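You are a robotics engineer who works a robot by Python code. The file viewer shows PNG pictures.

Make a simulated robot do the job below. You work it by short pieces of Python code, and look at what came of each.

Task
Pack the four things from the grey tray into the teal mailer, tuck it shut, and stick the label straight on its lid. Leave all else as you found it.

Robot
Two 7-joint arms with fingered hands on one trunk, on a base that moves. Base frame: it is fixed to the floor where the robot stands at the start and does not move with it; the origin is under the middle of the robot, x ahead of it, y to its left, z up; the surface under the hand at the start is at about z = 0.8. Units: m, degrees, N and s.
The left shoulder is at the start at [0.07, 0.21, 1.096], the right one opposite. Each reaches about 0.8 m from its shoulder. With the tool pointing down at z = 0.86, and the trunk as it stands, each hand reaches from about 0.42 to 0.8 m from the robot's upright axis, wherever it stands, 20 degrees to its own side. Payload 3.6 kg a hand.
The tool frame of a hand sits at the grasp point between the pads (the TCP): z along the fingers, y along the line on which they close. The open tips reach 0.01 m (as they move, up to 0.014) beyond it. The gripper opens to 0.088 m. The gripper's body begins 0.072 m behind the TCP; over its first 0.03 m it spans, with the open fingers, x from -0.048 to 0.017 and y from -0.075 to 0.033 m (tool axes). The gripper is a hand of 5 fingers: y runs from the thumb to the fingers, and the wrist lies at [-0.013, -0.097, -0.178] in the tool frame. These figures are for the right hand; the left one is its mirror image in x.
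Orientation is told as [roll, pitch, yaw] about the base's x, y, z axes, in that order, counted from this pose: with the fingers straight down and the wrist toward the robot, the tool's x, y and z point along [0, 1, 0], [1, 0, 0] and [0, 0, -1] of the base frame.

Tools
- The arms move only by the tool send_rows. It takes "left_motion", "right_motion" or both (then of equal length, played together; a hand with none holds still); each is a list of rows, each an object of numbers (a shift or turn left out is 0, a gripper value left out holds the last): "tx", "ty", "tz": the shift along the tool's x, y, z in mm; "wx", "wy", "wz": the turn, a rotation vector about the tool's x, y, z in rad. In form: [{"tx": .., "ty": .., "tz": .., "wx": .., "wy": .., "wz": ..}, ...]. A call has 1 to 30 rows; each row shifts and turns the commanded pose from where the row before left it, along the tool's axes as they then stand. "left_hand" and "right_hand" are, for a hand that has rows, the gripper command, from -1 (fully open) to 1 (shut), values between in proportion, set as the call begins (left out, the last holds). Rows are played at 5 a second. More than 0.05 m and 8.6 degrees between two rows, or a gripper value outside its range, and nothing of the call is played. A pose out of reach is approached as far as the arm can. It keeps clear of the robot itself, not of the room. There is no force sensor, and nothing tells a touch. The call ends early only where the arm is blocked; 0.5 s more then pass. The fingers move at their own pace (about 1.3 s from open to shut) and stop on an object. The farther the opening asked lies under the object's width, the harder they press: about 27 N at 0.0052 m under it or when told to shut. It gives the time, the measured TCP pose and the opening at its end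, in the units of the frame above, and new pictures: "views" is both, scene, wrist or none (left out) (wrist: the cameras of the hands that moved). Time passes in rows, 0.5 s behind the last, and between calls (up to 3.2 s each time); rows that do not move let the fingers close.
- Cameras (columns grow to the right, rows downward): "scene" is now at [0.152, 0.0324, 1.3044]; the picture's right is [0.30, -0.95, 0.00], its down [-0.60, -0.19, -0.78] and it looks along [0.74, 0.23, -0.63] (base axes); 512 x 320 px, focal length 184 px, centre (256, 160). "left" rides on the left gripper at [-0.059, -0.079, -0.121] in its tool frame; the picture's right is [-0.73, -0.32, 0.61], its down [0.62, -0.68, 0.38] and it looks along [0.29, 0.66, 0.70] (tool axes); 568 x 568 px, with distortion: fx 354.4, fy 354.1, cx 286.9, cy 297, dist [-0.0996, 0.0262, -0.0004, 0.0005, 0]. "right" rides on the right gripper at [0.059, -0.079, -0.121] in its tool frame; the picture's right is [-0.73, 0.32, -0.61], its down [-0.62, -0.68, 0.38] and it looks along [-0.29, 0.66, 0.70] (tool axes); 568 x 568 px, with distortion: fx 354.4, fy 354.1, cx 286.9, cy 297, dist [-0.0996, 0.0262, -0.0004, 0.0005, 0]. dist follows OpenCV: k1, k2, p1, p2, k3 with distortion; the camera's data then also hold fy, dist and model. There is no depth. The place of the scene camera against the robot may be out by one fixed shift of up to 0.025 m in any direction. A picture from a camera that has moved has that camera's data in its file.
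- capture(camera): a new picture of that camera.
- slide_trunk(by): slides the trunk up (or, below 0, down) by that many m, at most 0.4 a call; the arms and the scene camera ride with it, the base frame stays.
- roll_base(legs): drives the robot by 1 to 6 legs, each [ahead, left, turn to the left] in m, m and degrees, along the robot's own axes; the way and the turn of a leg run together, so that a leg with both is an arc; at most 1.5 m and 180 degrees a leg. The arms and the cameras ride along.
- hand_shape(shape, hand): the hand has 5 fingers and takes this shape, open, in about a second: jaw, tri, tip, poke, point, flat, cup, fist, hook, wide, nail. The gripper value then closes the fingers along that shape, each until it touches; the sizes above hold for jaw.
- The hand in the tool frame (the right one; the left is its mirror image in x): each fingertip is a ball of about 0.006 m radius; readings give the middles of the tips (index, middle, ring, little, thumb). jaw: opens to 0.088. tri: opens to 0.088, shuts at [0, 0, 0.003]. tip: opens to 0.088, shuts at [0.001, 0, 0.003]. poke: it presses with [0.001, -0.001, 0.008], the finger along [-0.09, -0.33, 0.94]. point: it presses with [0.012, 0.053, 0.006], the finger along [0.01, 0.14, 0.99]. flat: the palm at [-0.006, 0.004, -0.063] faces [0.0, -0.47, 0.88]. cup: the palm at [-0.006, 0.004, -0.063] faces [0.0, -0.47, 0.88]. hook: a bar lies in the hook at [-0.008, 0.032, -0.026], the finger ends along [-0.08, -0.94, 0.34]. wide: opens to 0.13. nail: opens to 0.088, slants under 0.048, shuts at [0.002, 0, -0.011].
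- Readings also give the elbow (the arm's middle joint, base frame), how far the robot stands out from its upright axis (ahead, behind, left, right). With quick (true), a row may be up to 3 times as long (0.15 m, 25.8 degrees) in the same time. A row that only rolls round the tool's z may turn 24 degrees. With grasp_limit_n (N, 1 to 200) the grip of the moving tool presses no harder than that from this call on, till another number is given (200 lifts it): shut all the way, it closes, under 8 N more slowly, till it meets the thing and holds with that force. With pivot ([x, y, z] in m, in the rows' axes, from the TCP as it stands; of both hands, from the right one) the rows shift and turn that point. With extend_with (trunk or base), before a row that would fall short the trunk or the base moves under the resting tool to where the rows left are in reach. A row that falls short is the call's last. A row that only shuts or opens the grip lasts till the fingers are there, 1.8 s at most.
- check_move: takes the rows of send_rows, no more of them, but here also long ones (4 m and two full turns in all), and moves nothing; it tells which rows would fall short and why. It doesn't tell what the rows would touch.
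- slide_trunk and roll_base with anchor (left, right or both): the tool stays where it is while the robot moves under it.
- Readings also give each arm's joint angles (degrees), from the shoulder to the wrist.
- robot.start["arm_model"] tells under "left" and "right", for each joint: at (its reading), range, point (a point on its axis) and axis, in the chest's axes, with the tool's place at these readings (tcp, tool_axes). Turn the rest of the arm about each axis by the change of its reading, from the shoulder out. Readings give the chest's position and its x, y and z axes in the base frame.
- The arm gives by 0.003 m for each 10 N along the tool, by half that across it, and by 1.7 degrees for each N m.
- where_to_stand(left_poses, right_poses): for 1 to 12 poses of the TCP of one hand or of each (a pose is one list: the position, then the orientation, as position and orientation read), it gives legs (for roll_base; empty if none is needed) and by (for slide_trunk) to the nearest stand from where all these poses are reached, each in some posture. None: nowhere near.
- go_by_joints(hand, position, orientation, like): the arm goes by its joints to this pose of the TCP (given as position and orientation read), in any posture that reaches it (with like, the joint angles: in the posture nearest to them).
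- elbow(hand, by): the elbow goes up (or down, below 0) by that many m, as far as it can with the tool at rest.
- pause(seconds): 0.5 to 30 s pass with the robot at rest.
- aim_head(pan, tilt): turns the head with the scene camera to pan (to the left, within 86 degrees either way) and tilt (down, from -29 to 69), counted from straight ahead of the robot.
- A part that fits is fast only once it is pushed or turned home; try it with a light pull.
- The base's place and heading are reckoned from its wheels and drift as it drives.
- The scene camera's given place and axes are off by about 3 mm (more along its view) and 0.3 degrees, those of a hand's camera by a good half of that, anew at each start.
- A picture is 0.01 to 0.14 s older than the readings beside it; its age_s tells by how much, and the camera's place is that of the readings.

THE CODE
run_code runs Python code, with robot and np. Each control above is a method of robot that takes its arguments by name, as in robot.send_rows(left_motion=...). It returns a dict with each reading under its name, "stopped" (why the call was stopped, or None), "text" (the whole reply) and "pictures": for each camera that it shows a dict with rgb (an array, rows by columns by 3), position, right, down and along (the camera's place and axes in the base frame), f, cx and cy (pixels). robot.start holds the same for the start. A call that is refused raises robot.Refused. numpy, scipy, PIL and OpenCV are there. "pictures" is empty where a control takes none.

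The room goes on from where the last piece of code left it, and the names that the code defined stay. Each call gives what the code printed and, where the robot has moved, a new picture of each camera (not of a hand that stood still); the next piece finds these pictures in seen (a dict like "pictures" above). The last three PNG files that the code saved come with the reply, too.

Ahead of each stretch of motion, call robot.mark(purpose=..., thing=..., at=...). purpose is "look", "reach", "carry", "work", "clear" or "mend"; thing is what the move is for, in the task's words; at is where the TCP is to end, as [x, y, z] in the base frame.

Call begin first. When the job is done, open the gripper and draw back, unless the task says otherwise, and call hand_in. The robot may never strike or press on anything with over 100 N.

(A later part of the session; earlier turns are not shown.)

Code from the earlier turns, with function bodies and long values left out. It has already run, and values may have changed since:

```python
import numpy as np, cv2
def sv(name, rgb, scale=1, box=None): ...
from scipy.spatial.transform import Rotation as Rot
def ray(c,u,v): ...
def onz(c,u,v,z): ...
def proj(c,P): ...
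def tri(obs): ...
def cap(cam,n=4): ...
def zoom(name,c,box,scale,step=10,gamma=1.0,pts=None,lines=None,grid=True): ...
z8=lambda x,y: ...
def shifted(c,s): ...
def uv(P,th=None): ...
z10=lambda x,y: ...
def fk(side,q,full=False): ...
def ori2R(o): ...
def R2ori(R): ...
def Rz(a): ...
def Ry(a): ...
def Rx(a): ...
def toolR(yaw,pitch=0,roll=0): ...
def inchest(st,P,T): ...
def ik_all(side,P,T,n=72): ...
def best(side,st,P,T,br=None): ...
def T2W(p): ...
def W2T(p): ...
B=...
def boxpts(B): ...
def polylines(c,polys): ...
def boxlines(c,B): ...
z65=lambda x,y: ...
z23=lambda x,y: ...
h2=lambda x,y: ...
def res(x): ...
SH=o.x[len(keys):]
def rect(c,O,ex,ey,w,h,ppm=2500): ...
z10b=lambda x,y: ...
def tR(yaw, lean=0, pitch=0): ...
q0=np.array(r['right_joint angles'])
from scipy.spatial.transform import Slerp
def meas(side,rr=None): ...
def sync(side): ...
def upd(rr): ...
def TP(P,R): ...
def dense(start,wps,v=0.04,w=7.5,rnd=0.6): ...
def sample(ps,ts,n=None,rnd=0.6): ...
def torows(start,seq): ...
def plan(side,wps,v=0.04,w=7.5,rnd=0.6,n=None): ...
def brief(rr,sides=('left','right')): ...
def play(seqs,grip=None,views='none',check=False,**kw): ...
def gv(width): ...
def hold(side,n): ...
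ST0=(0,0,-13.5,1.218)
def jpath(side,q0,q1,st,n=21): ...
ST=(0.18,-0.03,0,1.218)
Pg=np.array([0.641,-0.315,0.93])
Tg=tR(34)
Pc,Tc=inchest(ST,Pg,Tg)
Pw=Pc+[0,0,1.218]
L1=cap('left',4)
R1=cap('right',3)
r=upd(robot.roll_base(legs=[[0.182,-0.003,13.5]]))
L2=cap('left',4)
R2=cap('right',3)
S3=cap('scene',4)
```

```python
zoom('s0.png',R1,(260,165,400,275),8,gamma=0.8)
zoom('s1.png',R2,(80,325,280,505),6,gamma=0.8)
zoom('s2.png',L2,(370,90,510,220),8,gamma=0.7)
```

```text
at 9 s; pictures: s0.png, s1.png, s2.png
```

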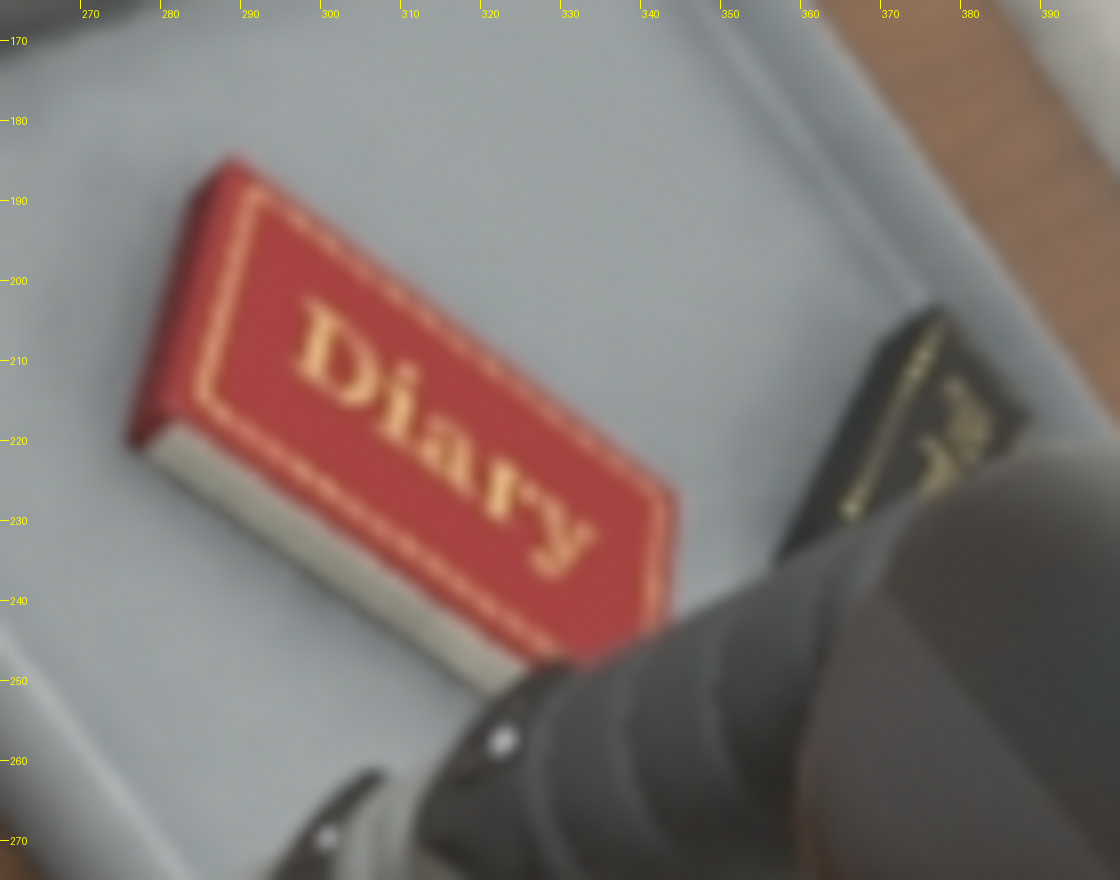

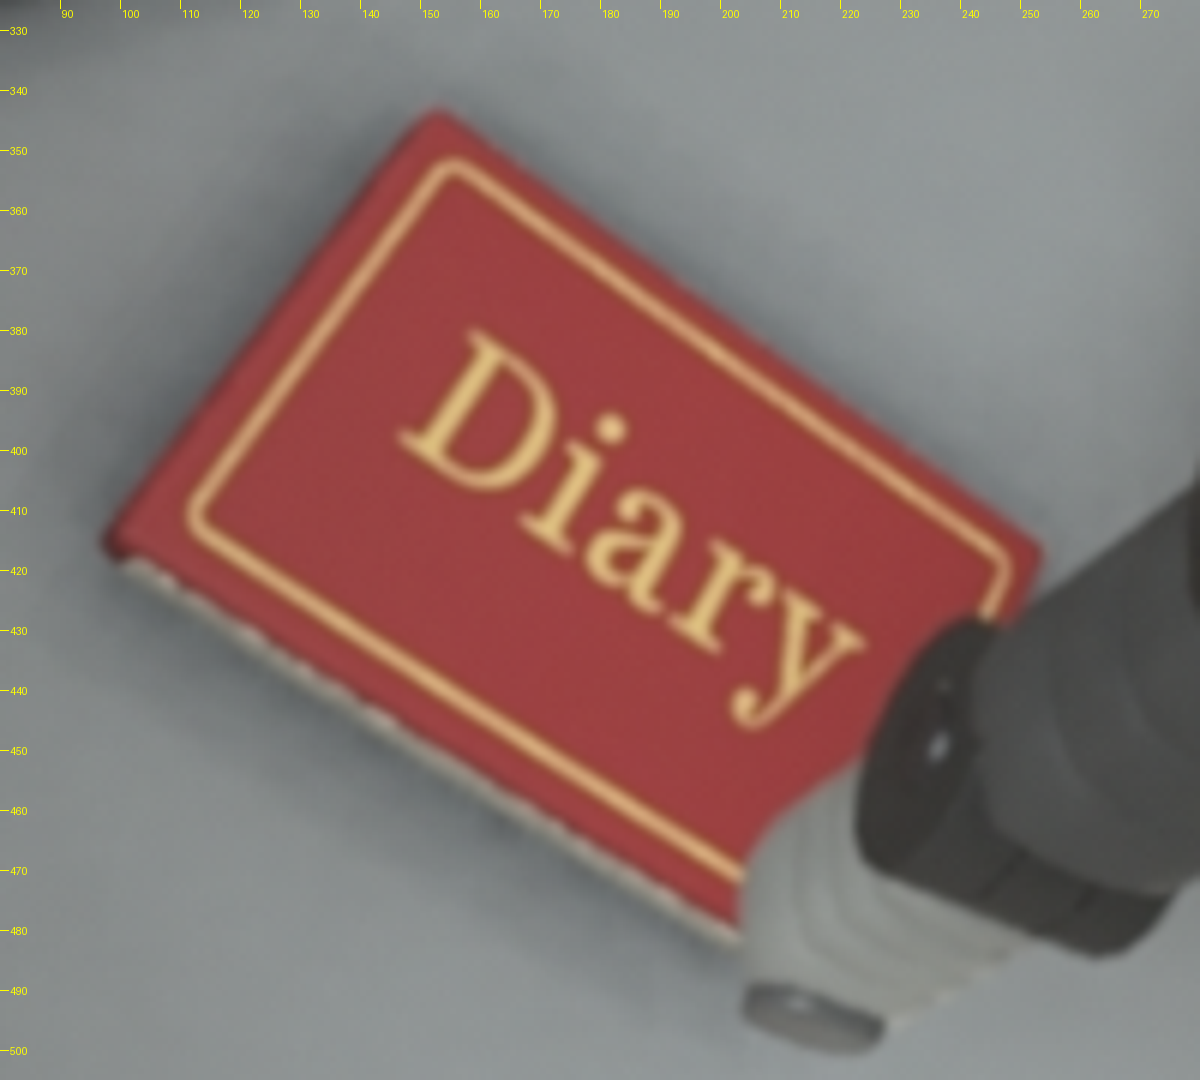

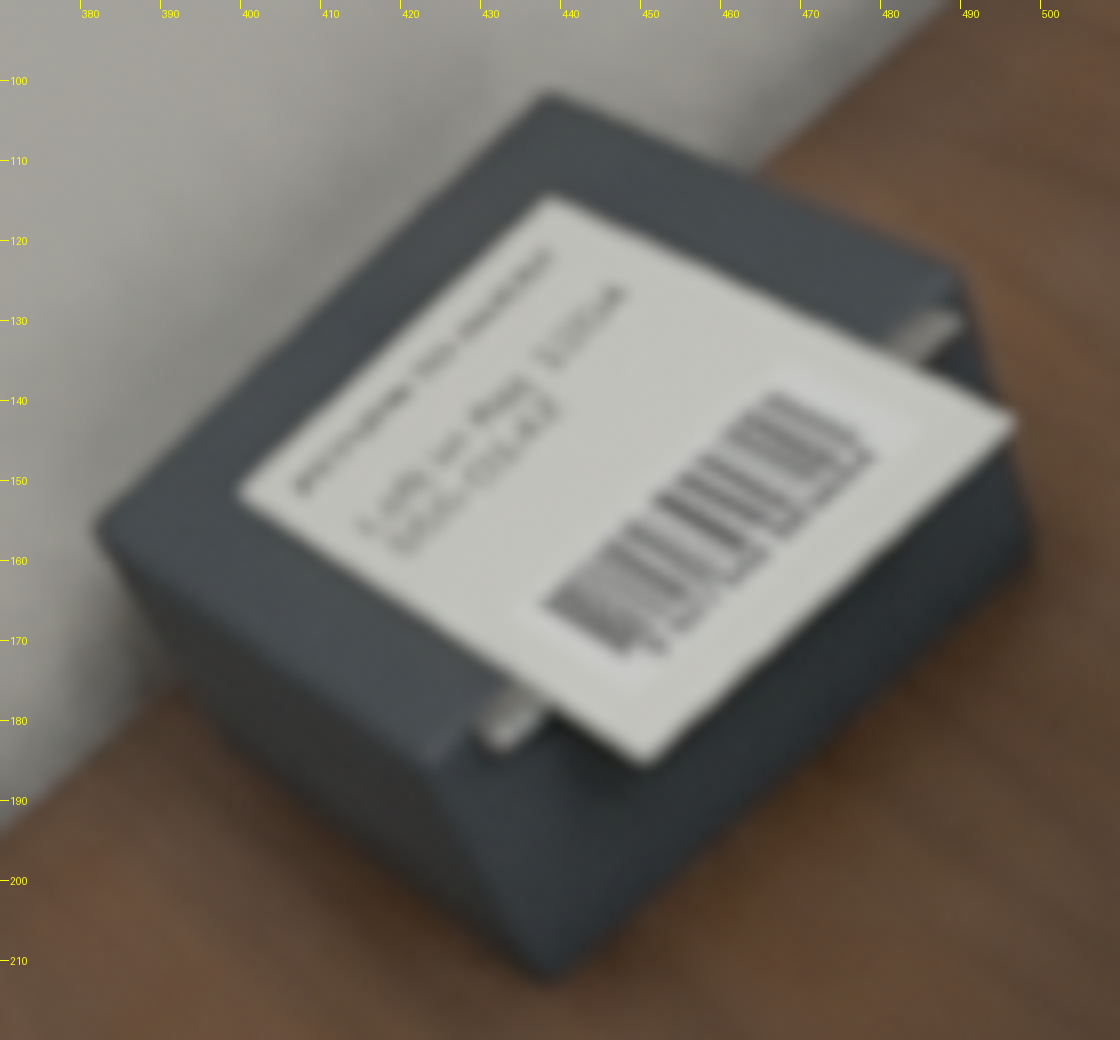

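```python
def zp(x0,y0,s,hand=True): 
    o=0.5 if hand else 0
    return lambda x,y:(x0+x/s-o,y0+y/s-o)
a=zp(260,165,8); b=zp(80,325,6)
for n,(p,q_) in dict(c1=((232,150),(440,106)),c2=((682,492),(1047,547)),c3=((163,412),(113,545)),g1=((252,190),(453,163)),g3=((200,398),(193,518)),dot=((408,375),(611,428))).items():
    X,e=tri([(R1,*a(*p)),(R2,*b(*q_))]); print(n,W2T(X),np.round(e,4))
X=W2T(onz(R1,*a(163,412),0.819)); 
for z in (0.803,0.805,0.807): print('bottom',z,W2T(onz(R1,*a(130,447),z)),X)
a=zp(260,130,8); b=zp(370,90,8)
LAB={}
for n,(p,q_) in dict(lBL=((238,567),(235,490)),lBR=((448,293),(550,191)),lFR=((784,427),(1020,421)),lFL=((541,743),(645,768)),dBL=((143,608),(92,527)),dBR=((445,212),(548,88)),dFR=((735,318),(960,268)),dFL=((400,762),(430,768)),dFRb=((884,505),(1036,553)),rodL=((443,742),(492,748)),rodR=((735,350),(962,318))).items():
    X,e=tri([(L1,*a(*p)),(L2,*b(*q_))]); print(n,W2T(X),np.round(e,4)); LAB[n]=W2T(X)
```

```text
c1 [ 0.6496 -0.263   0.811 ] [0.0008 0.0008]
c2 [ 0.7026 -0.3426  0.8104] [0.0009 0.0009]
c3 [ 0.6006 -0.2954  0.8099] [0.0007 0.0007]
g1 [ 0.6487 -0.2697  0.8105] [0.0008 0.0008]
g3 [ 0.6084 -0.2959  0.8106] [0.0006 0.0006]
dot [ 0.6542 -0.3054  0.811 ] [0.001 0.001]
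bottom 0.803 [ 0.5989 -0.2969  0.803 ] [ 0.5889 -0.2984  0.819 ]
bottom 0.805 [ 0.5964 -0.2974  0.805 ] [ 0.5889 -0.2984  0.819 ]
bottom 0.807 [ 0.5939 -0.2979  0.807 ] [ 0.5889 -0.2984  0.819 ]
lBL [0.9425 0.225  0.8685] [0.0007 0.0007]
lBR [0.9527 0.1424 0.8636] [0.0008 0.0008]
lFR [0.8288 0.1382 0.8647] [0.0003 0.0003]
lFL [0.8174 0.2213 0.8714] [0.0003 0.0003]
dBL [0.972  0.2456 0.8616] [0.0013 0.0013]
dBR [0.9821 0.1225 0.859 ] [0.0007 0.0007]
dFR [0.8648 0.1202 0.8637] [0. 0.]
dFL [0.8574 0.2407 0.863 ] [0.0011 0.0011]
dFRb [0.864  0.1203 0.7921] [0.0019 0.0019]
rodL [0.8516 0.2315 0.8624] [0.0007 0.0007]
rodR [0.8528 0.1288 0.8674] [0.0007 0.0007]
at 9 s; pictures: none, as the robot has not moved
```

```python
b=zp(80,325,6)
def rectfrom3(c,pts,z):
    U=np.array([W2T(onz(c,*p,z)) for p in pts]); return U
U=rectfrom3(R2,[b(113,545),b(440,106),b(1047,547)],0.814)
cen=(U[0]+U[2])/2; e1=U[1]-U[0]; e2=U[2]-U[1]
print(cen,np.linalg.norm(e1),np.linalg.norm(e2),np.degrees(np.arctan2(e1[1],e1[0])),np.degrees(np.arctan2(e2[1],e2[0]))+90)
yaw=33.6; T=tR(yaw); G=cen+T[:,0]*0.004; G[2]=0.832
robot.mark(purpose="reach",thing="red diary",at=[float(x) for x in T2W([G[0],G[1],0.817])])
seq=plan('right',[TP(G,T)],v=0.035)
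r=play({'right':seq},grip={'right':gv(0.074)})
print(r['right_fingertips'])
R3=cap('right',3); zoom('s0.png',R3,(0,0,568,568),2,step=50,gamma=0.8)
```

```text
[ 0.6497 -0.318   0.814 ] 0.058342878454771055 0.09396488315976285 33.44876053252239 33.4030601901547
t 10.9 stopped None chest z 1.2138
  right T [ 0.647  -0.3157  0.8328] ori [-0.1  0.  33.7] w 0.074 err mm [-0.5 -1.   0.8] deg 0.1 q [64.4, 72.1, -98.1, 106.2, 63.2, -25.0, 12.3] elb [ 0.361 -0.519  1.157]
  NOTE ["right joints allow a turn about the tool's z of: [0.0, 0.0]"]
[[0.0057, 0.0428, 0.0026], [-0.0097, 0.0432, 0.0028], [-0.0226, 0.0427, 0.0003], [-0.0366, 0.043, -0.0141], [0.0003, -0.0444, 0.0032]]
at 11 s; pictures: scene, right, s0.png
```

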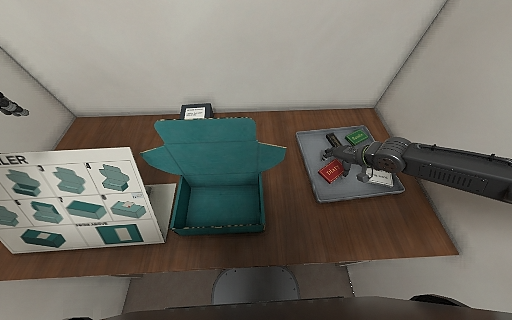

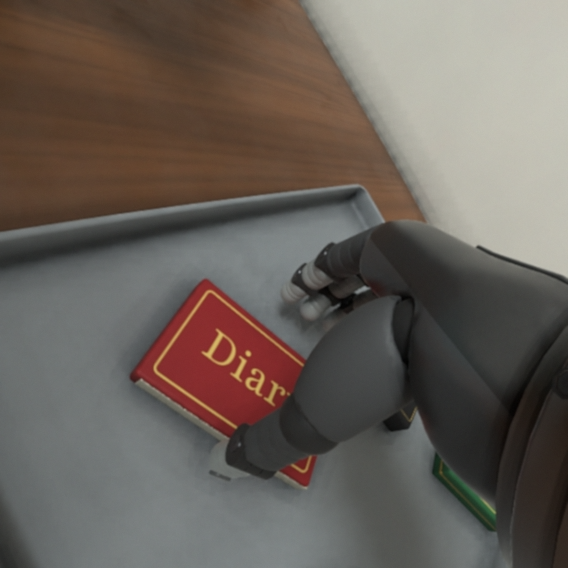

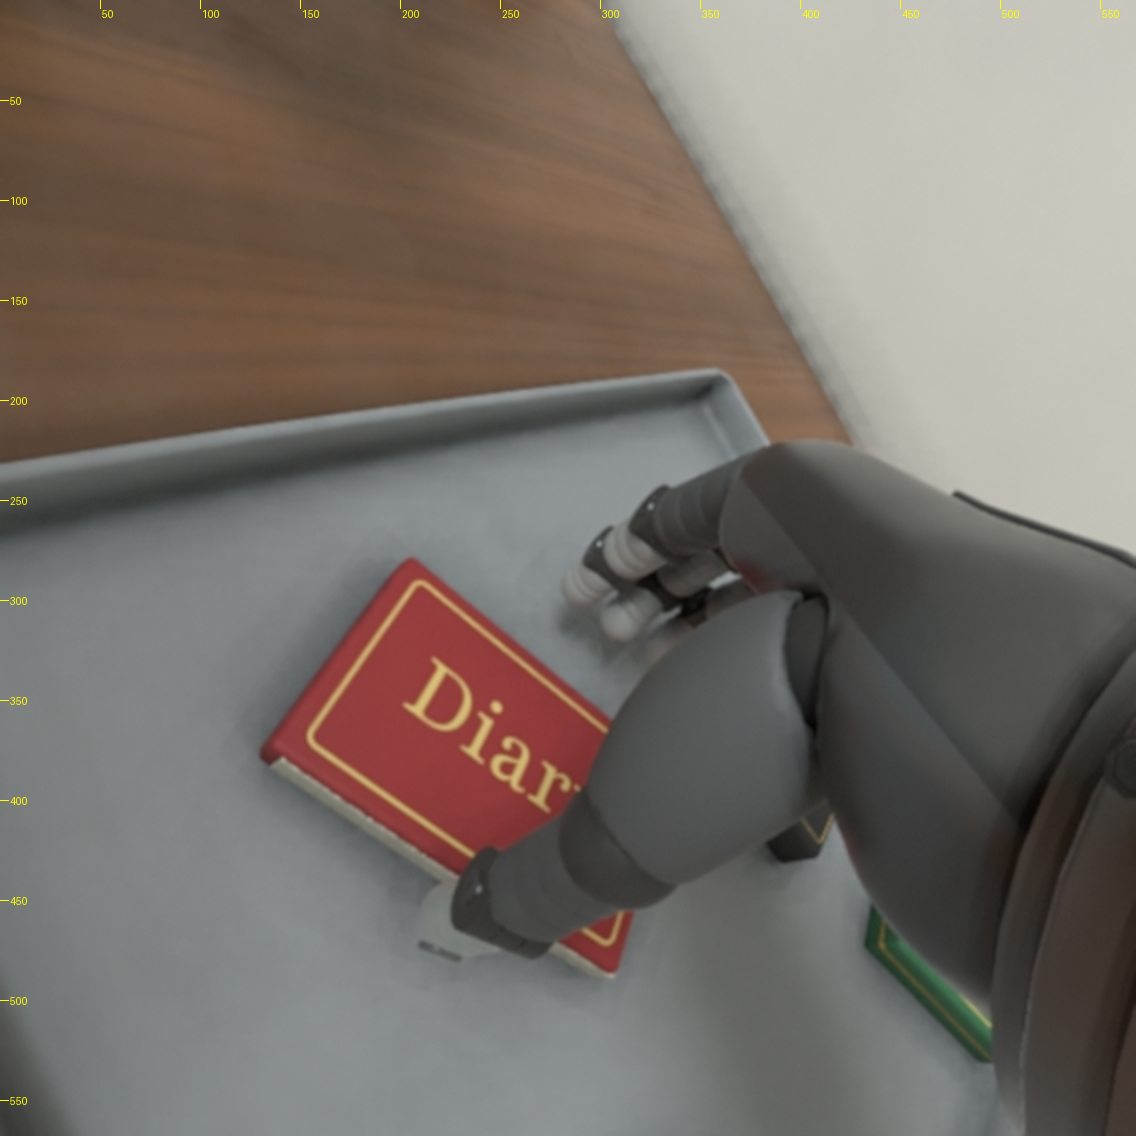

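```python
def top(c,u0,v0,z,half=0.06,ppm=3000):
    # top view in table frame: up=+u, left=+v
    return rect(c,T2W([u0+half,v0+half,z]),T2W([0,-1,0]),T2W([-1,0,0]),2*half,2*half,ppm)
def sweep(ca,cb,u0,v0,zs,half=0.02):
    for z in zs:
        A=top(ca,u0,v0,z,half+0.006).mean(2); Bm=top(cb,u0,v0,z,half).mean(2)
        m=cv2.matchTemplate(A,Bm,cv2.TM_CCOEFF_NORMED); _,mx,_,loc=cv2.minMaxLoc(m)
        print(round(z,4),round(mx,3),'shift mm (du,dv)',round(-(loc[1]-18)/3,1),round(-(loc[0]-18)/3,1))
sweep(R2,R3,0.634,-0.298,np.arange(0.806,0.823,0.002),0.02)
for n,(p,q_) in dict(g1=((453,163),(420,582)),g3=((193,518),(310,738)),dot=((611,428),(497,708))).items():
    X,e=tri([(R2,*b(*p)),(R3,*h2(*q_))]); print(n,W2T(X),np.round(e,4))
print(W2T(tri([(R2,*h2(597,490)),(R3,*h2(724,370))])[0]))
sv('s0.png',np.clip(np.hstack([top(R2,0.65,-0.318,0.814,0.08),top(R3,0.65,-0.318,0.814,0.08)]),0,255))
```

```text
0.806 0.898 shift mm (du,dv) 0.7 -1.0
0.808 0.923 shift mm (du,dv) 1.0 -0.7
0.81 0.945 shift mm (du,dv) 1.7 -0.7
0.812 0.968 shift mm (du,dv) 2.0 -0.7
0.814 0.978 shift mm (du,dv) 2.3 -0.7
0.816 0.972 shift mm (du,dv) 3.0 -0.3
0.818 0.978 shift mm (du,dv) 3.3 -0.3
0.82 0.955 shift mm (du,dv) 4.0 -0.3
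0.822 0.935 shift mm (du,dv) 4.3 0.0
g1 [ 0.6493 -0.2679  0.8078] [0.0008 0.0008]
g3 [ 0.6099 -0.2943  0.8029] [0.0007 0.0007]
dot [ 0.6561 -0.3042  0.806 ] [0.0002 0.0002]
[ 0.8289 -0.2113  0.8195]
at 11 s; pictures: s0.png
```

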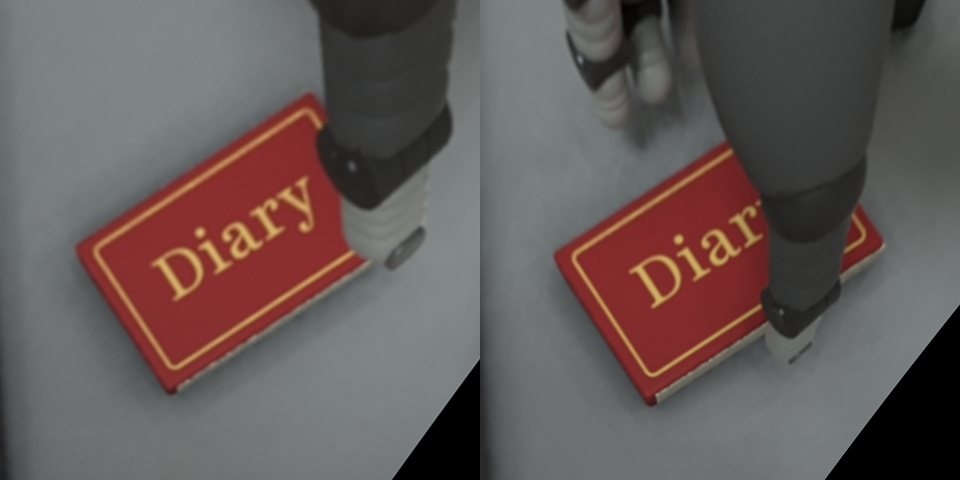

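```python
G=np.array([0.6455,-0.3145,0.8142])
r=play({'right':plan('right',[TP(G,T)],v=0.012,rnd=0.4)})
r=play({'right':hold('right',1)},grip={'right':1},grasp_limit_n=14)
print(r['right_fingertips'])
R4=cap('right',2); zoom('s0.png',R4,(100,200,420,520),3.5,step=50,gamma=0.8)
```

```text
t 12.0 stopped None chest z 1.2138
  right T [ 0.6455 -0.3151  0.8145] ori [ 0.   0.  33.7] w 0.074 err mm [-0.  -0.6  0.3] deg 0.1 q [62.1, 70.6, -98.2, 104.1, 60.9, -22.8, 13.6] elb [ 0.365 -0.514  1.149]
  NOTE ["right joints allow a turn about the tool's z of: [0.0, 0.0]"]
t 13.5 stopped None chest z 1.2138
  right T [ 0.6455 -0.3152  0.8143] ori [-0.1  0.  33.7] w 0.0519 err mm [-0.  -0.7  0.1] deg 0.1 q [62.1, 70.6, -98.2, 104.1, 60.8, -22.8, 13.7] elb [ 0.365 -0.514  1.149]
  NOTE ["right joints allow a turn about the tool's z of: [0.0, 0.0]"]
[[0.0049, 0.0304, 0.0029], [-0.0088, 0.0308, 0.0033], [-0.0235, 0.0307, -0.0003], [-0.0364, 0.0277, -0.0105], [0.0005, -0.0354, 0.0033]]
at 14 s; pictures: scene, right, s0.png
```

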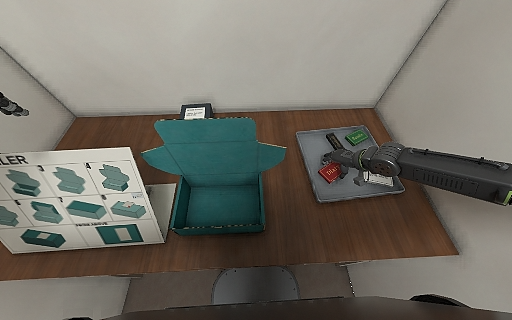

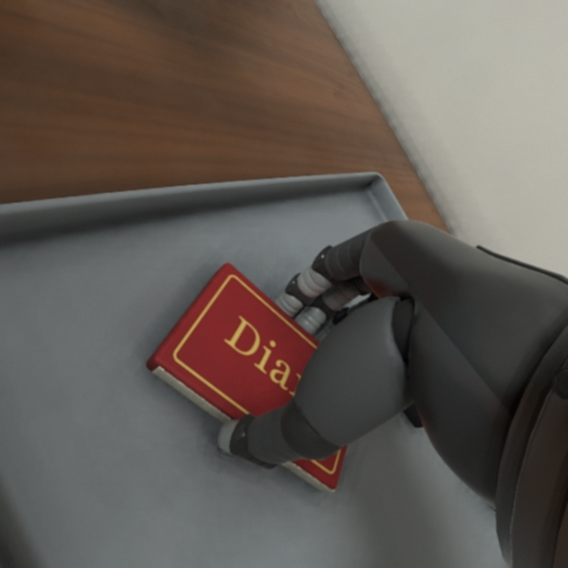

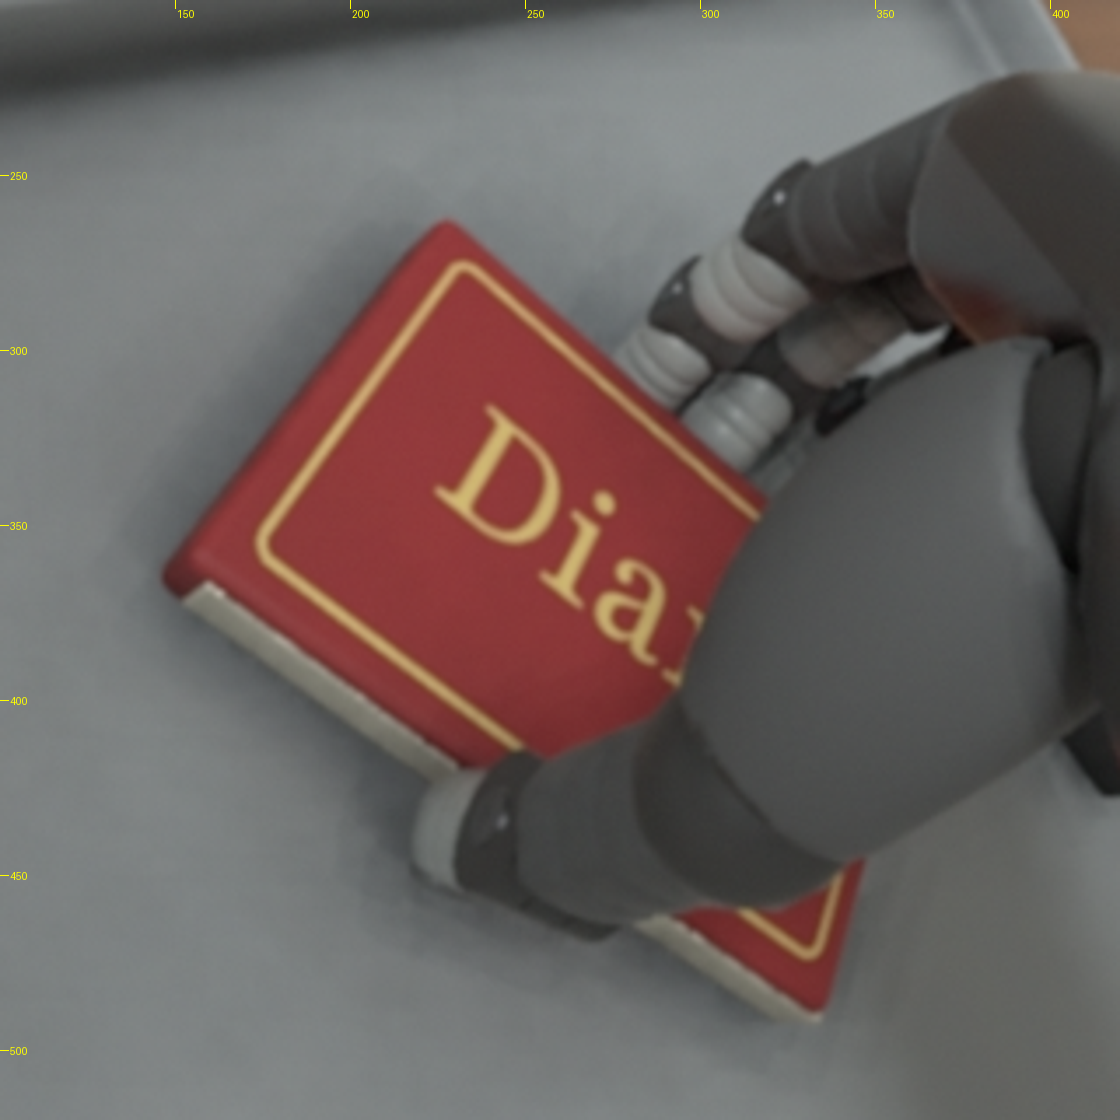

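```python
def carry_wps(G,T,dest,Td,zup=0.925):
    y0=np.degrees(np.arctan2(T[1,1],T[0,1]))
    mid=Slerp([0,1],Rot.from_matrix([T,Td]))
    return [TP([G[0]-0.003,G[1]+0.002,G[2]+0.04],T)+(0.025,),TP([0.54,-0.20,zup],mid(0.7).as_matrix()),TP([dest[0]-0.003,-0.08,zup+0.005],Td),TP([dest[0],dest[1],zup],Td)]
T90=tR(90); D1=np.array([0.535,0.112,0.8165])
robot.mark(purpose="carry",thing="red diary into the teal mailer",at=[float(x) for x in T2W(D1)])
seq=plan('right',carry_wps(G,T,D1,T90),v=0.042,w=7.5)
play({'right':seq},check=True)
r=play({'right':seq})
R5=cap('right',2); S4=cap('scene',3); zoom('s0.png',R5,(0,0,568,568),2,step=50,gamma=0.7,lines=boxlines(R5,B))
zoom('s1.png',S4,(120,60,380,260),4.5,step=20,gamma=0.7)
```

```text
{'right': 17} every row is in reach
right fingertips at the last pose, as now bent (base frame): [[0.48, 0.261, 0.922], [0.494, 0.265, 0.922], [0.507, 0.267, 0.925], [0.521, 0.267, 0.935], [0.499, 0.198, 0.922]]
t 18.3 stopped None chest z 1.2121
  right T [0.5324 0.1111 0.9256] ori [-0.3 -0.1 89.9] w 0.0506 err mm [-2.6 -0.9  0.6] deg 0.3 q [74.5, 13.6, -94.9, 108.2, 67.9, -49.9, 7.9] elb [ 0.545 -0.279  1.127]
  NOTE ["right joints allow a turn about the tool's z of: [100.0, -100.0]"]
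at 18 s; pictures: scene, right, s0.png, s1.png
```

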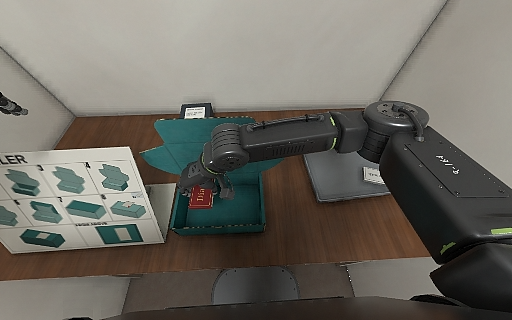

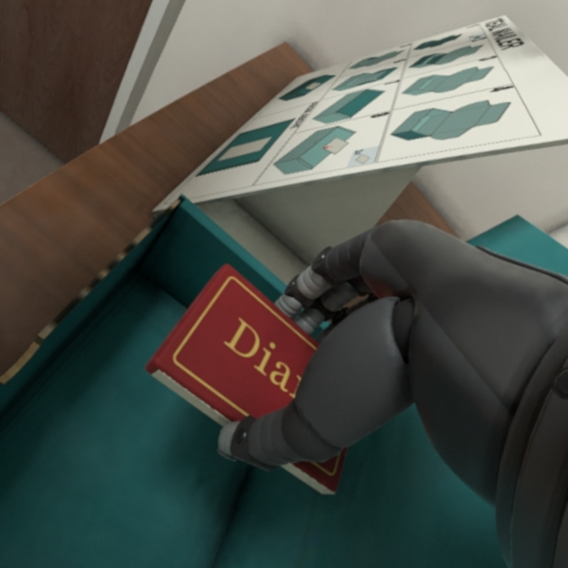

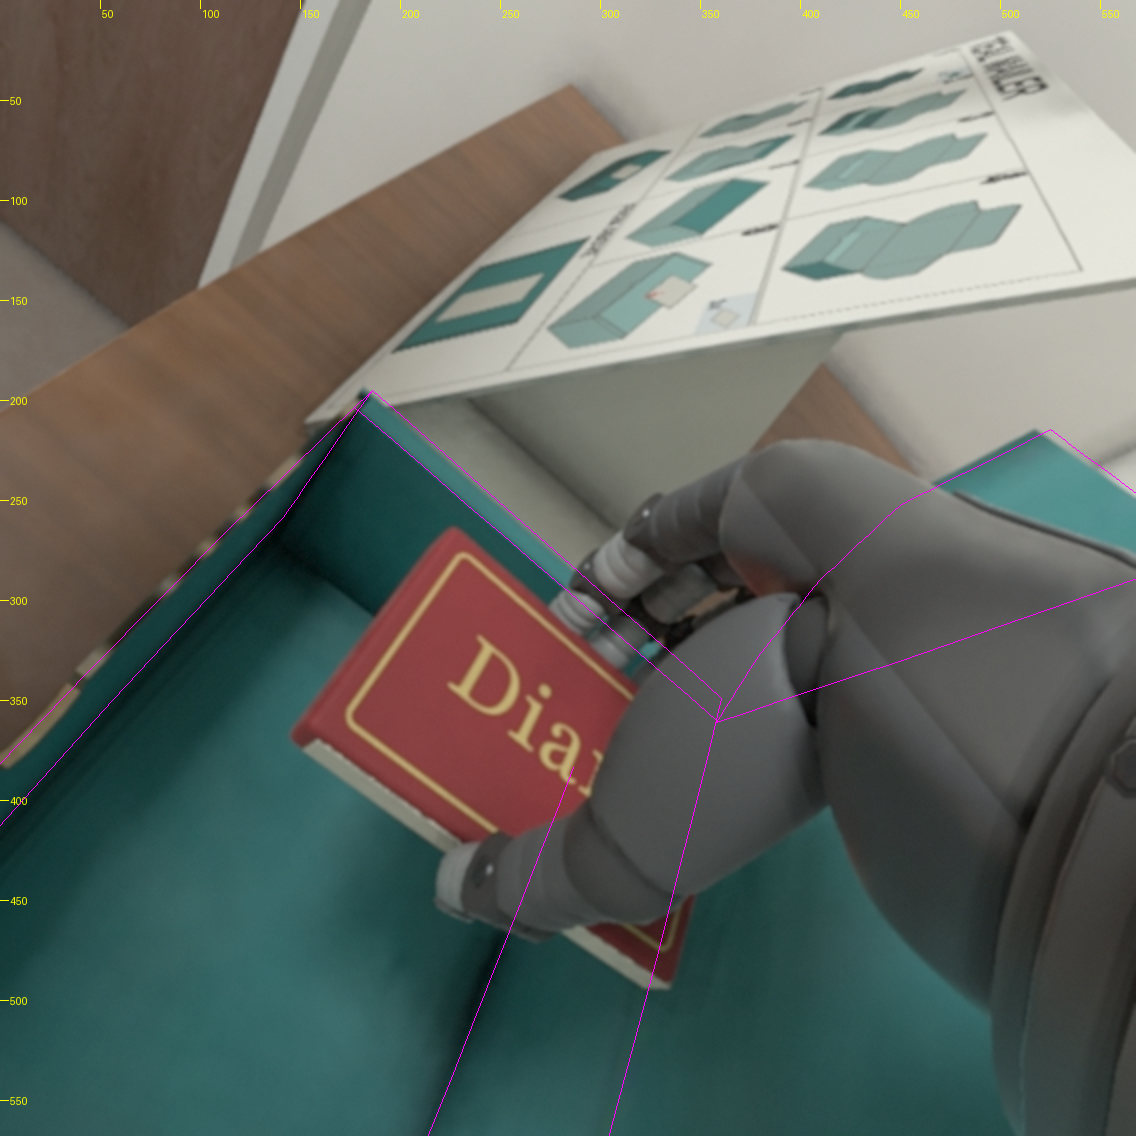

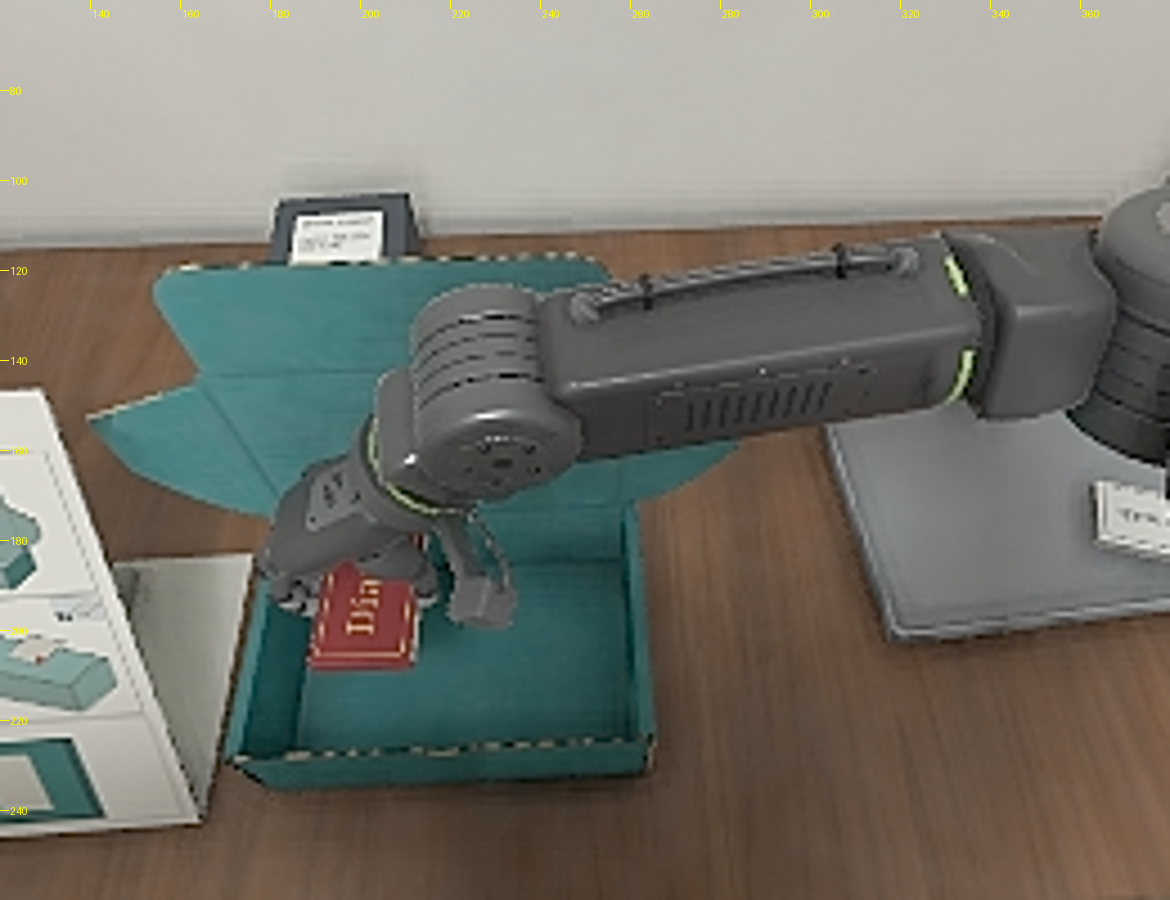

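```python
sync('right')
r=play({'right':plan('right',[TP(D1+[0,0,0.02],T90),TP(D1,T90)+(0.015,)],v=0.035)})
robot.mark(purpose="clear",thing="red diary",at=[float(x) for x in T2W([D1[0],D1[1],0.92])])
r=play({'right':hold('right',1)},grip={'right':gv(0.07)})
R6=cap('right',2); zoom('s0.png',R6,(0,0,568,568),2,step=50,gamma=0.7,lines=boxlines(R6,B))
```

```text
t 20.1 stopped None chest z 1.2144
  right T [0.5354 0.1114 0.8158] ori [ 0.   0.  90.3] w 0.0509 err mm [ 0.4 -0.6 -0.7] deg 0.3 q [64.0, 11.4, -102.1, 95.8, 61.7, -39.9, 0.6] elb [ 0.522 -0.269  1.073]
  NOTE ["right joints allow a turn about the tool's z of: [60.0, -90.0]"]
t 21.3 stopped None chest z 1.2144
  right T [0.5354 0.1115 0.8161] ori [-0.1  0.  90.3] w 0.0703 err mm [ 0.4 -0.5 -0.4] deg 0.3 q [64.0, 11.4, -102.0, 95.8, 61.6, -39.9, 0.6] elb [ 0.522 -0.269  1.073]
  NOTE ["right joints allow a turn about the tool's z of: [60.0, -90.0]"]
at 21 s; pictures: scene, right, s0.png
```

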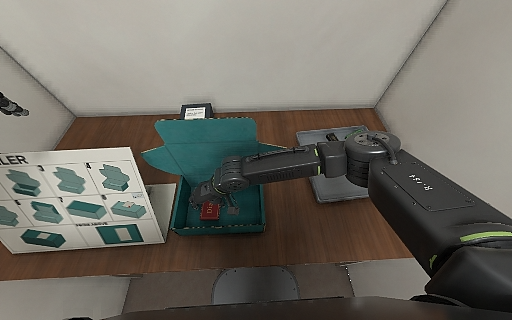

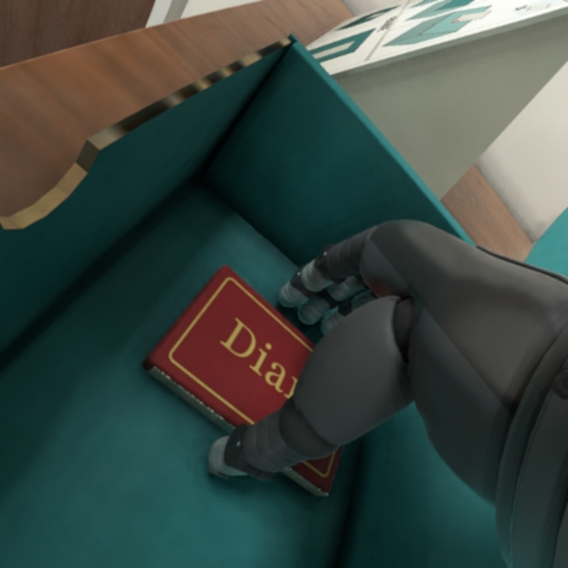

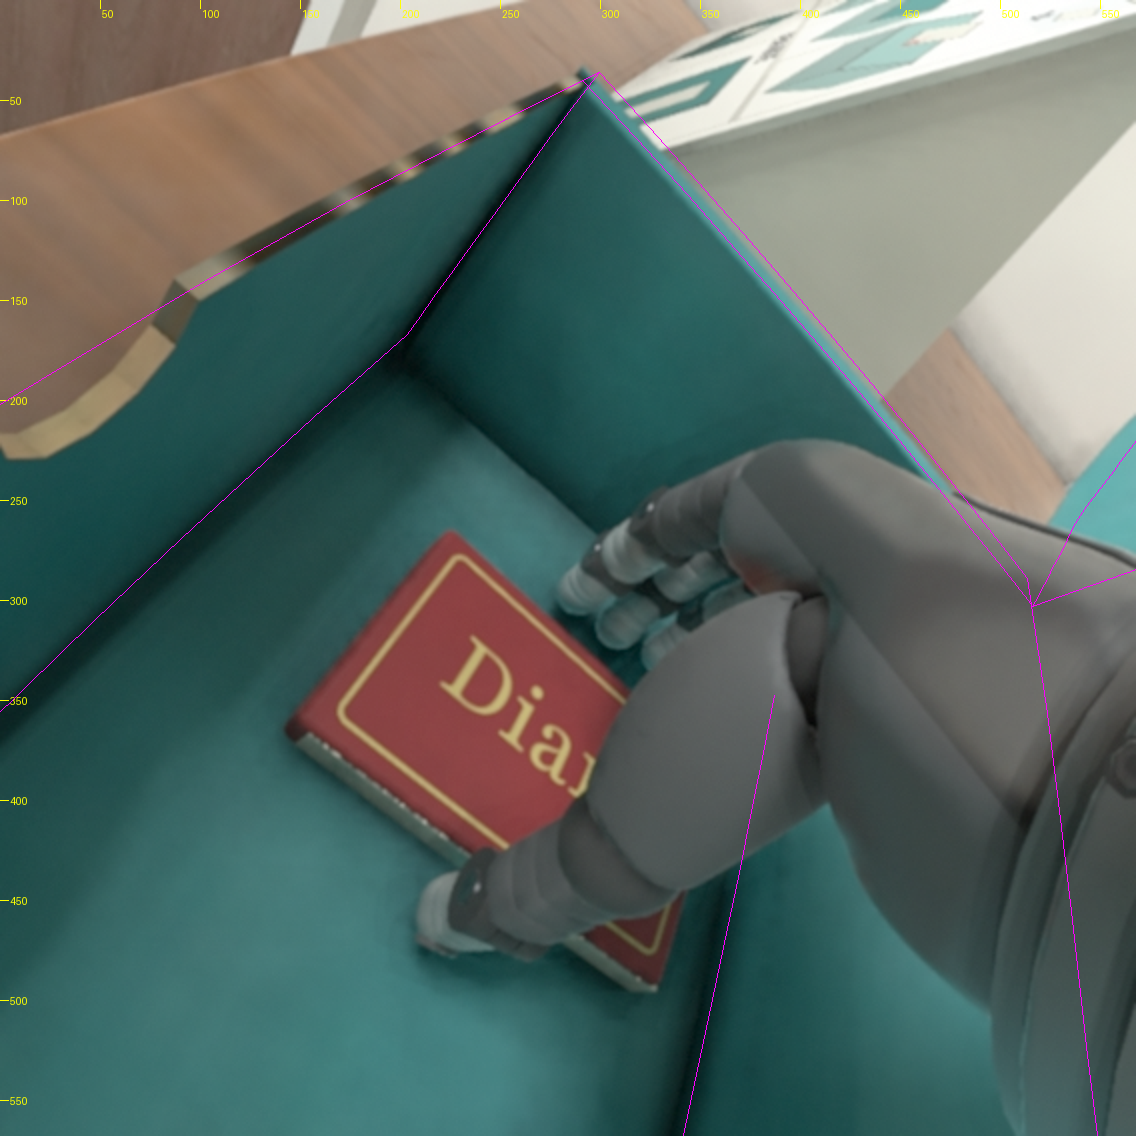

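```python
def back_wps(src,Ts,G,T,zup=0.92):
    mid=Slerp([0,1],Rot.from_matrix([Ts,T]))
    return [TP([src[0]-0.002,src[1],zup-0.005],Ts),TP([src[0]-0.003,-0.07,zup+0.005],mid(0.05).as_matrix()),TP([0.54,-0.20,zup],mid(0.35).as_matrix()),TP(G,T)]
T=tR(-17.5); G=np.array([0.617,-0.458,0.865])
robot.mark(purpose="reach",thing="white power bank",at=[float(x) for x in T2W([G[0],G[1],0.815])])
seq=plan('right',back_wps(D1,T90,G,T),v=0.044,w=8)
play({'right':seq},check=True)
r=play({'right':seq},grip={'right':gv(0.072)})
R7=cap('right',3); zoom('s0.png',R7,(0,0,568,568),2,step=50,gamma=0.9)
S5=cap('scene',3); zoom('s1.png',S5,(160,90,420,250),4.5,step=20,gamma=0.7)
```

```text
{'right': 22} every row is in reach
right fingertips at the last pose, as now bent (base frame): [[0.75, -0.298, 0.862], [0.749, -0.312, 0.862], [0.749, -0.326, 0.865], [0.746, -0.339, 0.877], [0.667, -0.296, 0.862]]
t 26.6 stopped None chest z 1.215
  right T [ 0.6192 -0.4584  0.8646] ori [  0.2   0.2 -17.3] w 0.0715 err mm [ 2.2 -0.4 -0.4] deg 0.3 q [58.2, 87.1, -90.8, 112.2, 33.6, -41.3, 73.6] elb [ 0.291 -0.541  1.19 ]
  NOTE ["right joints allow a turn about the tool's z of: [50.0, -20.0]"]
at 27 s; pictures: scene, right, s0.png, s1.png
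```

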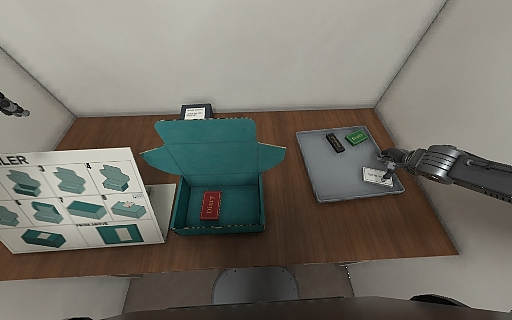

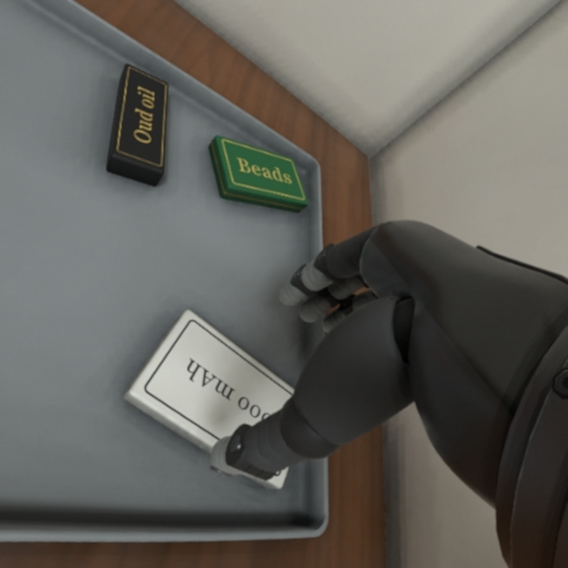

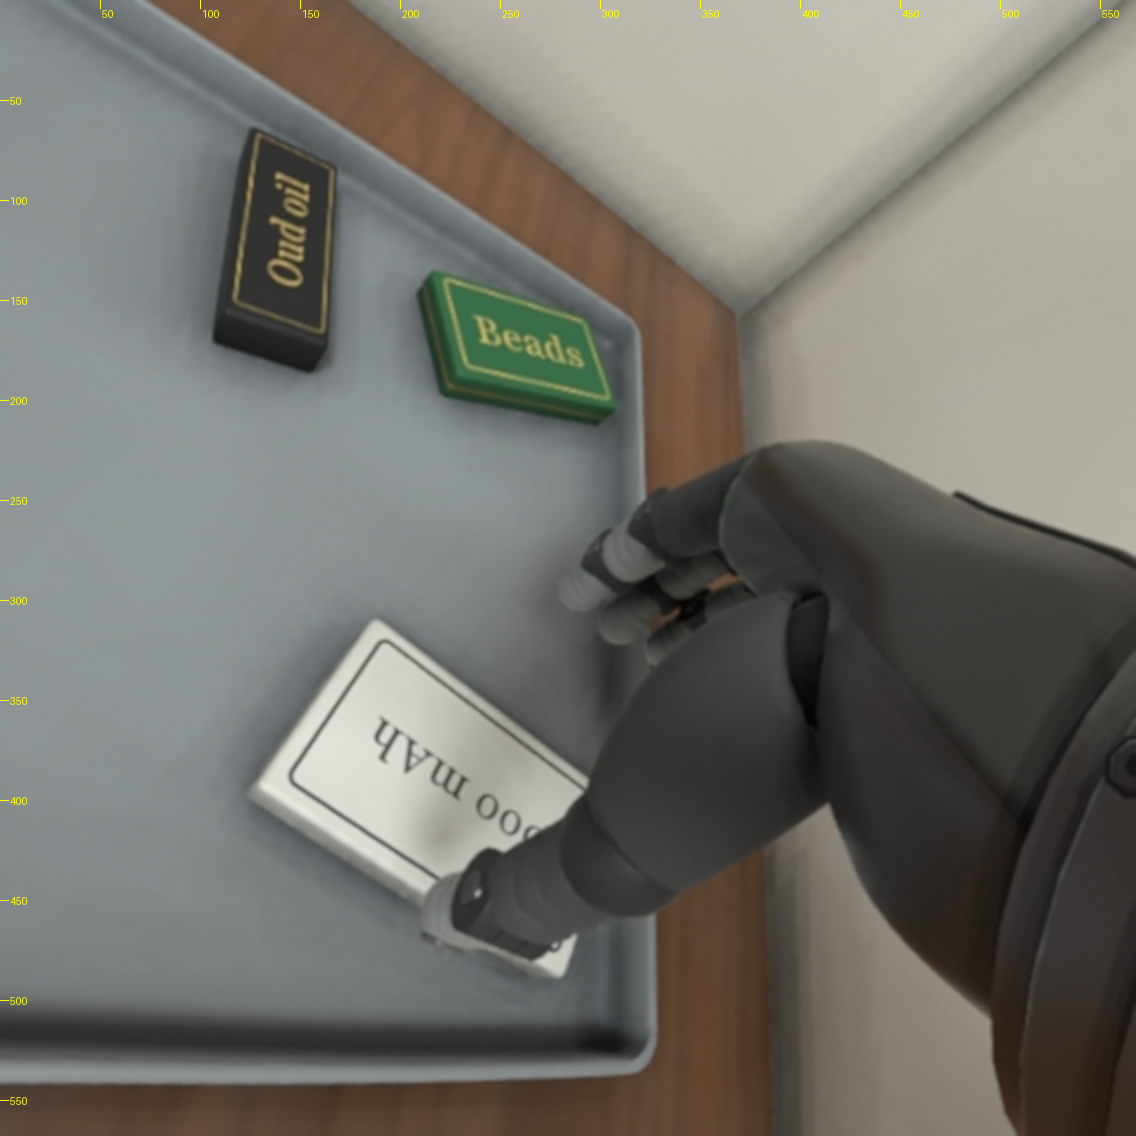

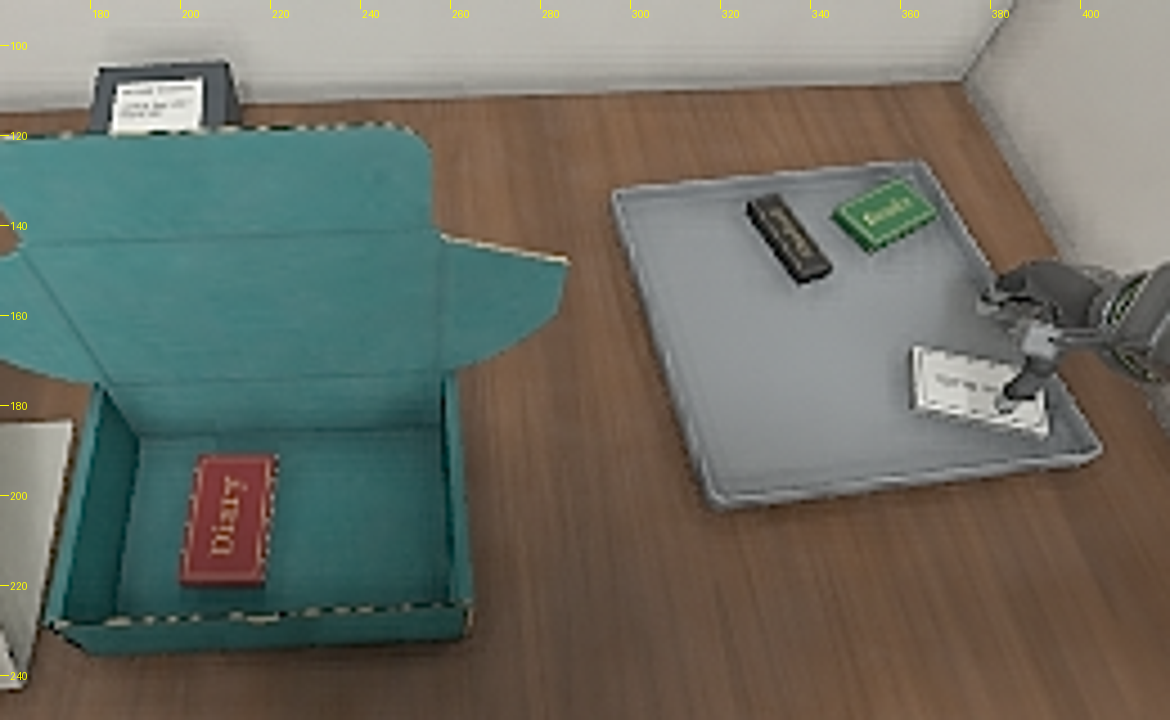

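```python
def show(c,pts,z,f=h2):
    U=np.array([W2T(onz(c,*f(*p),z)) for p in pts]); e=np.roll(U,-1,0)-U
    print(U[:,:2].round(4).tolist(),'len',np.linalg.norm(e,axis=1),'ang',np.degrees(np.arctan2(e[:,1],e[:,0])).round(1)); return U
for z in (0.815,0.818):
    U=show(R7,[(377,617),(257,785),(562,976)],z); print('white centre',(U[0]+U[2])/2)
for n,(p,q_) in dict(g1=((443,278),(733,876)),g2=((582,320),(828,967)),g3=((611,399),(809,1049)),g4=((460,368),(708,958))).items():
    X,e=tri([(R7,*h2(*p)),(R2,*h2(*q_))]); print(n,W2T(X),np.round(e,4))
U=show(R7,[(432,270),(588,316),(617,406),(450,378)],0.820); print('green',U.mean(0))
U=show(R7,[(252,126),(338,165),(329,343),(224,309)],0.824); print('black',U.mean(0))
print('black bottom',W2T(onz(R7,*h2(213,342),0.805)),W2T(onz(R7,*h2(312,373),0.805)),'green bottom',W2T(onz(R7,*h2(441,395),0.805)),W2T(onz(R7,*h2(596,425),0.805)),'white bottom',W2T(onz(R7,*h2(248,797),0.805)))
print('rim inner right',[W2T(onz(R7,*h2(*p),0.821)).round(4) for p in [(636,400),(642,980)]],'front',[W2T(onz(R7,*h2(*p),0.821)).round(4) for p in [(300,1060),(600,1058)]],'back',[W2T(onz(R7,*h2(*p),0.821)).round(4) for p in [(300,105),(600,305)]])
sv('s0.png',np.clip(top(R7,0.70,-0.42,0.819,0.17,3000),0,255))
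```

```text
[[0.6562, -0.4295], [0.6037, -0.4128], [0.5757, -0.5034]] len [0.0551 0.0949 0.1093] ang [ 162.4 -107.2   42.5]
white centre [ 0.616  -0.4665  0.815 ]
[[0.6546, -0.4286], [0.603, -0.4122], [0.5754, -0.5012]] len [0.0541 0.0932 0.1074] ang [ 162.4 -107.2   42.5]
white centre [ 0.615  -0.4649  0.818 ]
g1 [ 0.8097 -0.417   0.8099] [0.0011 0.0011]
g2 [ 0.8358 -0.4816  0.8163] [0.0011 0.0011]
g3 [ 0.8022 -0.5034  0.8127] [0.0003 0.0003]
g4 [ 0.7686 -0.4347  0.8113] [0.0005 0.0005]
[[0.7972, -0.4107], [0.8336, -0.481], [0.7899, -0.5012], [0.7504, -0.4292]] len [0.0792 0.0482 0.0821 0.0503] ang [ -62.6 -155.2  118.7   21.5]
green [ 0.7928 -0.4555  0.82  ]
[[0.8045, -0.337], [0.8139, -0.3656], [0.7314, -0.3888], [0.7224, -0.3598]] len [0.0301 0.0857 0.0304 0.0852] ang [ -71.9 -164.3  107.2   15.5]
black [ 0.768  -0.3628  0.824 ]
black bottom [ 0.7268 -0.3596  0.805 ] [ 0.7352 -0.3891  0.805 ] green bottom [ 0.7569 -0.4323  0.805 ] [ 0.7906 -0.5018  0.805 ] white bottom [ 0.6029 -0.4136  0.805 ]
rim inner right [array([ 0.7998, -0.5104,  0.821 ]), array([ 0.5773, -0.5267,  0.821 ])] front [array([ 0.551 , -0.4358,  0.821 ]), array([ 0.5571, -0.5136,  0.821 ])] back [array([ 0.8376, -0.3439,  0.821 ]), array([ 0.8456, -0.486 ,  0.821 ])]
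at 27 s; pictures: s0.png
```

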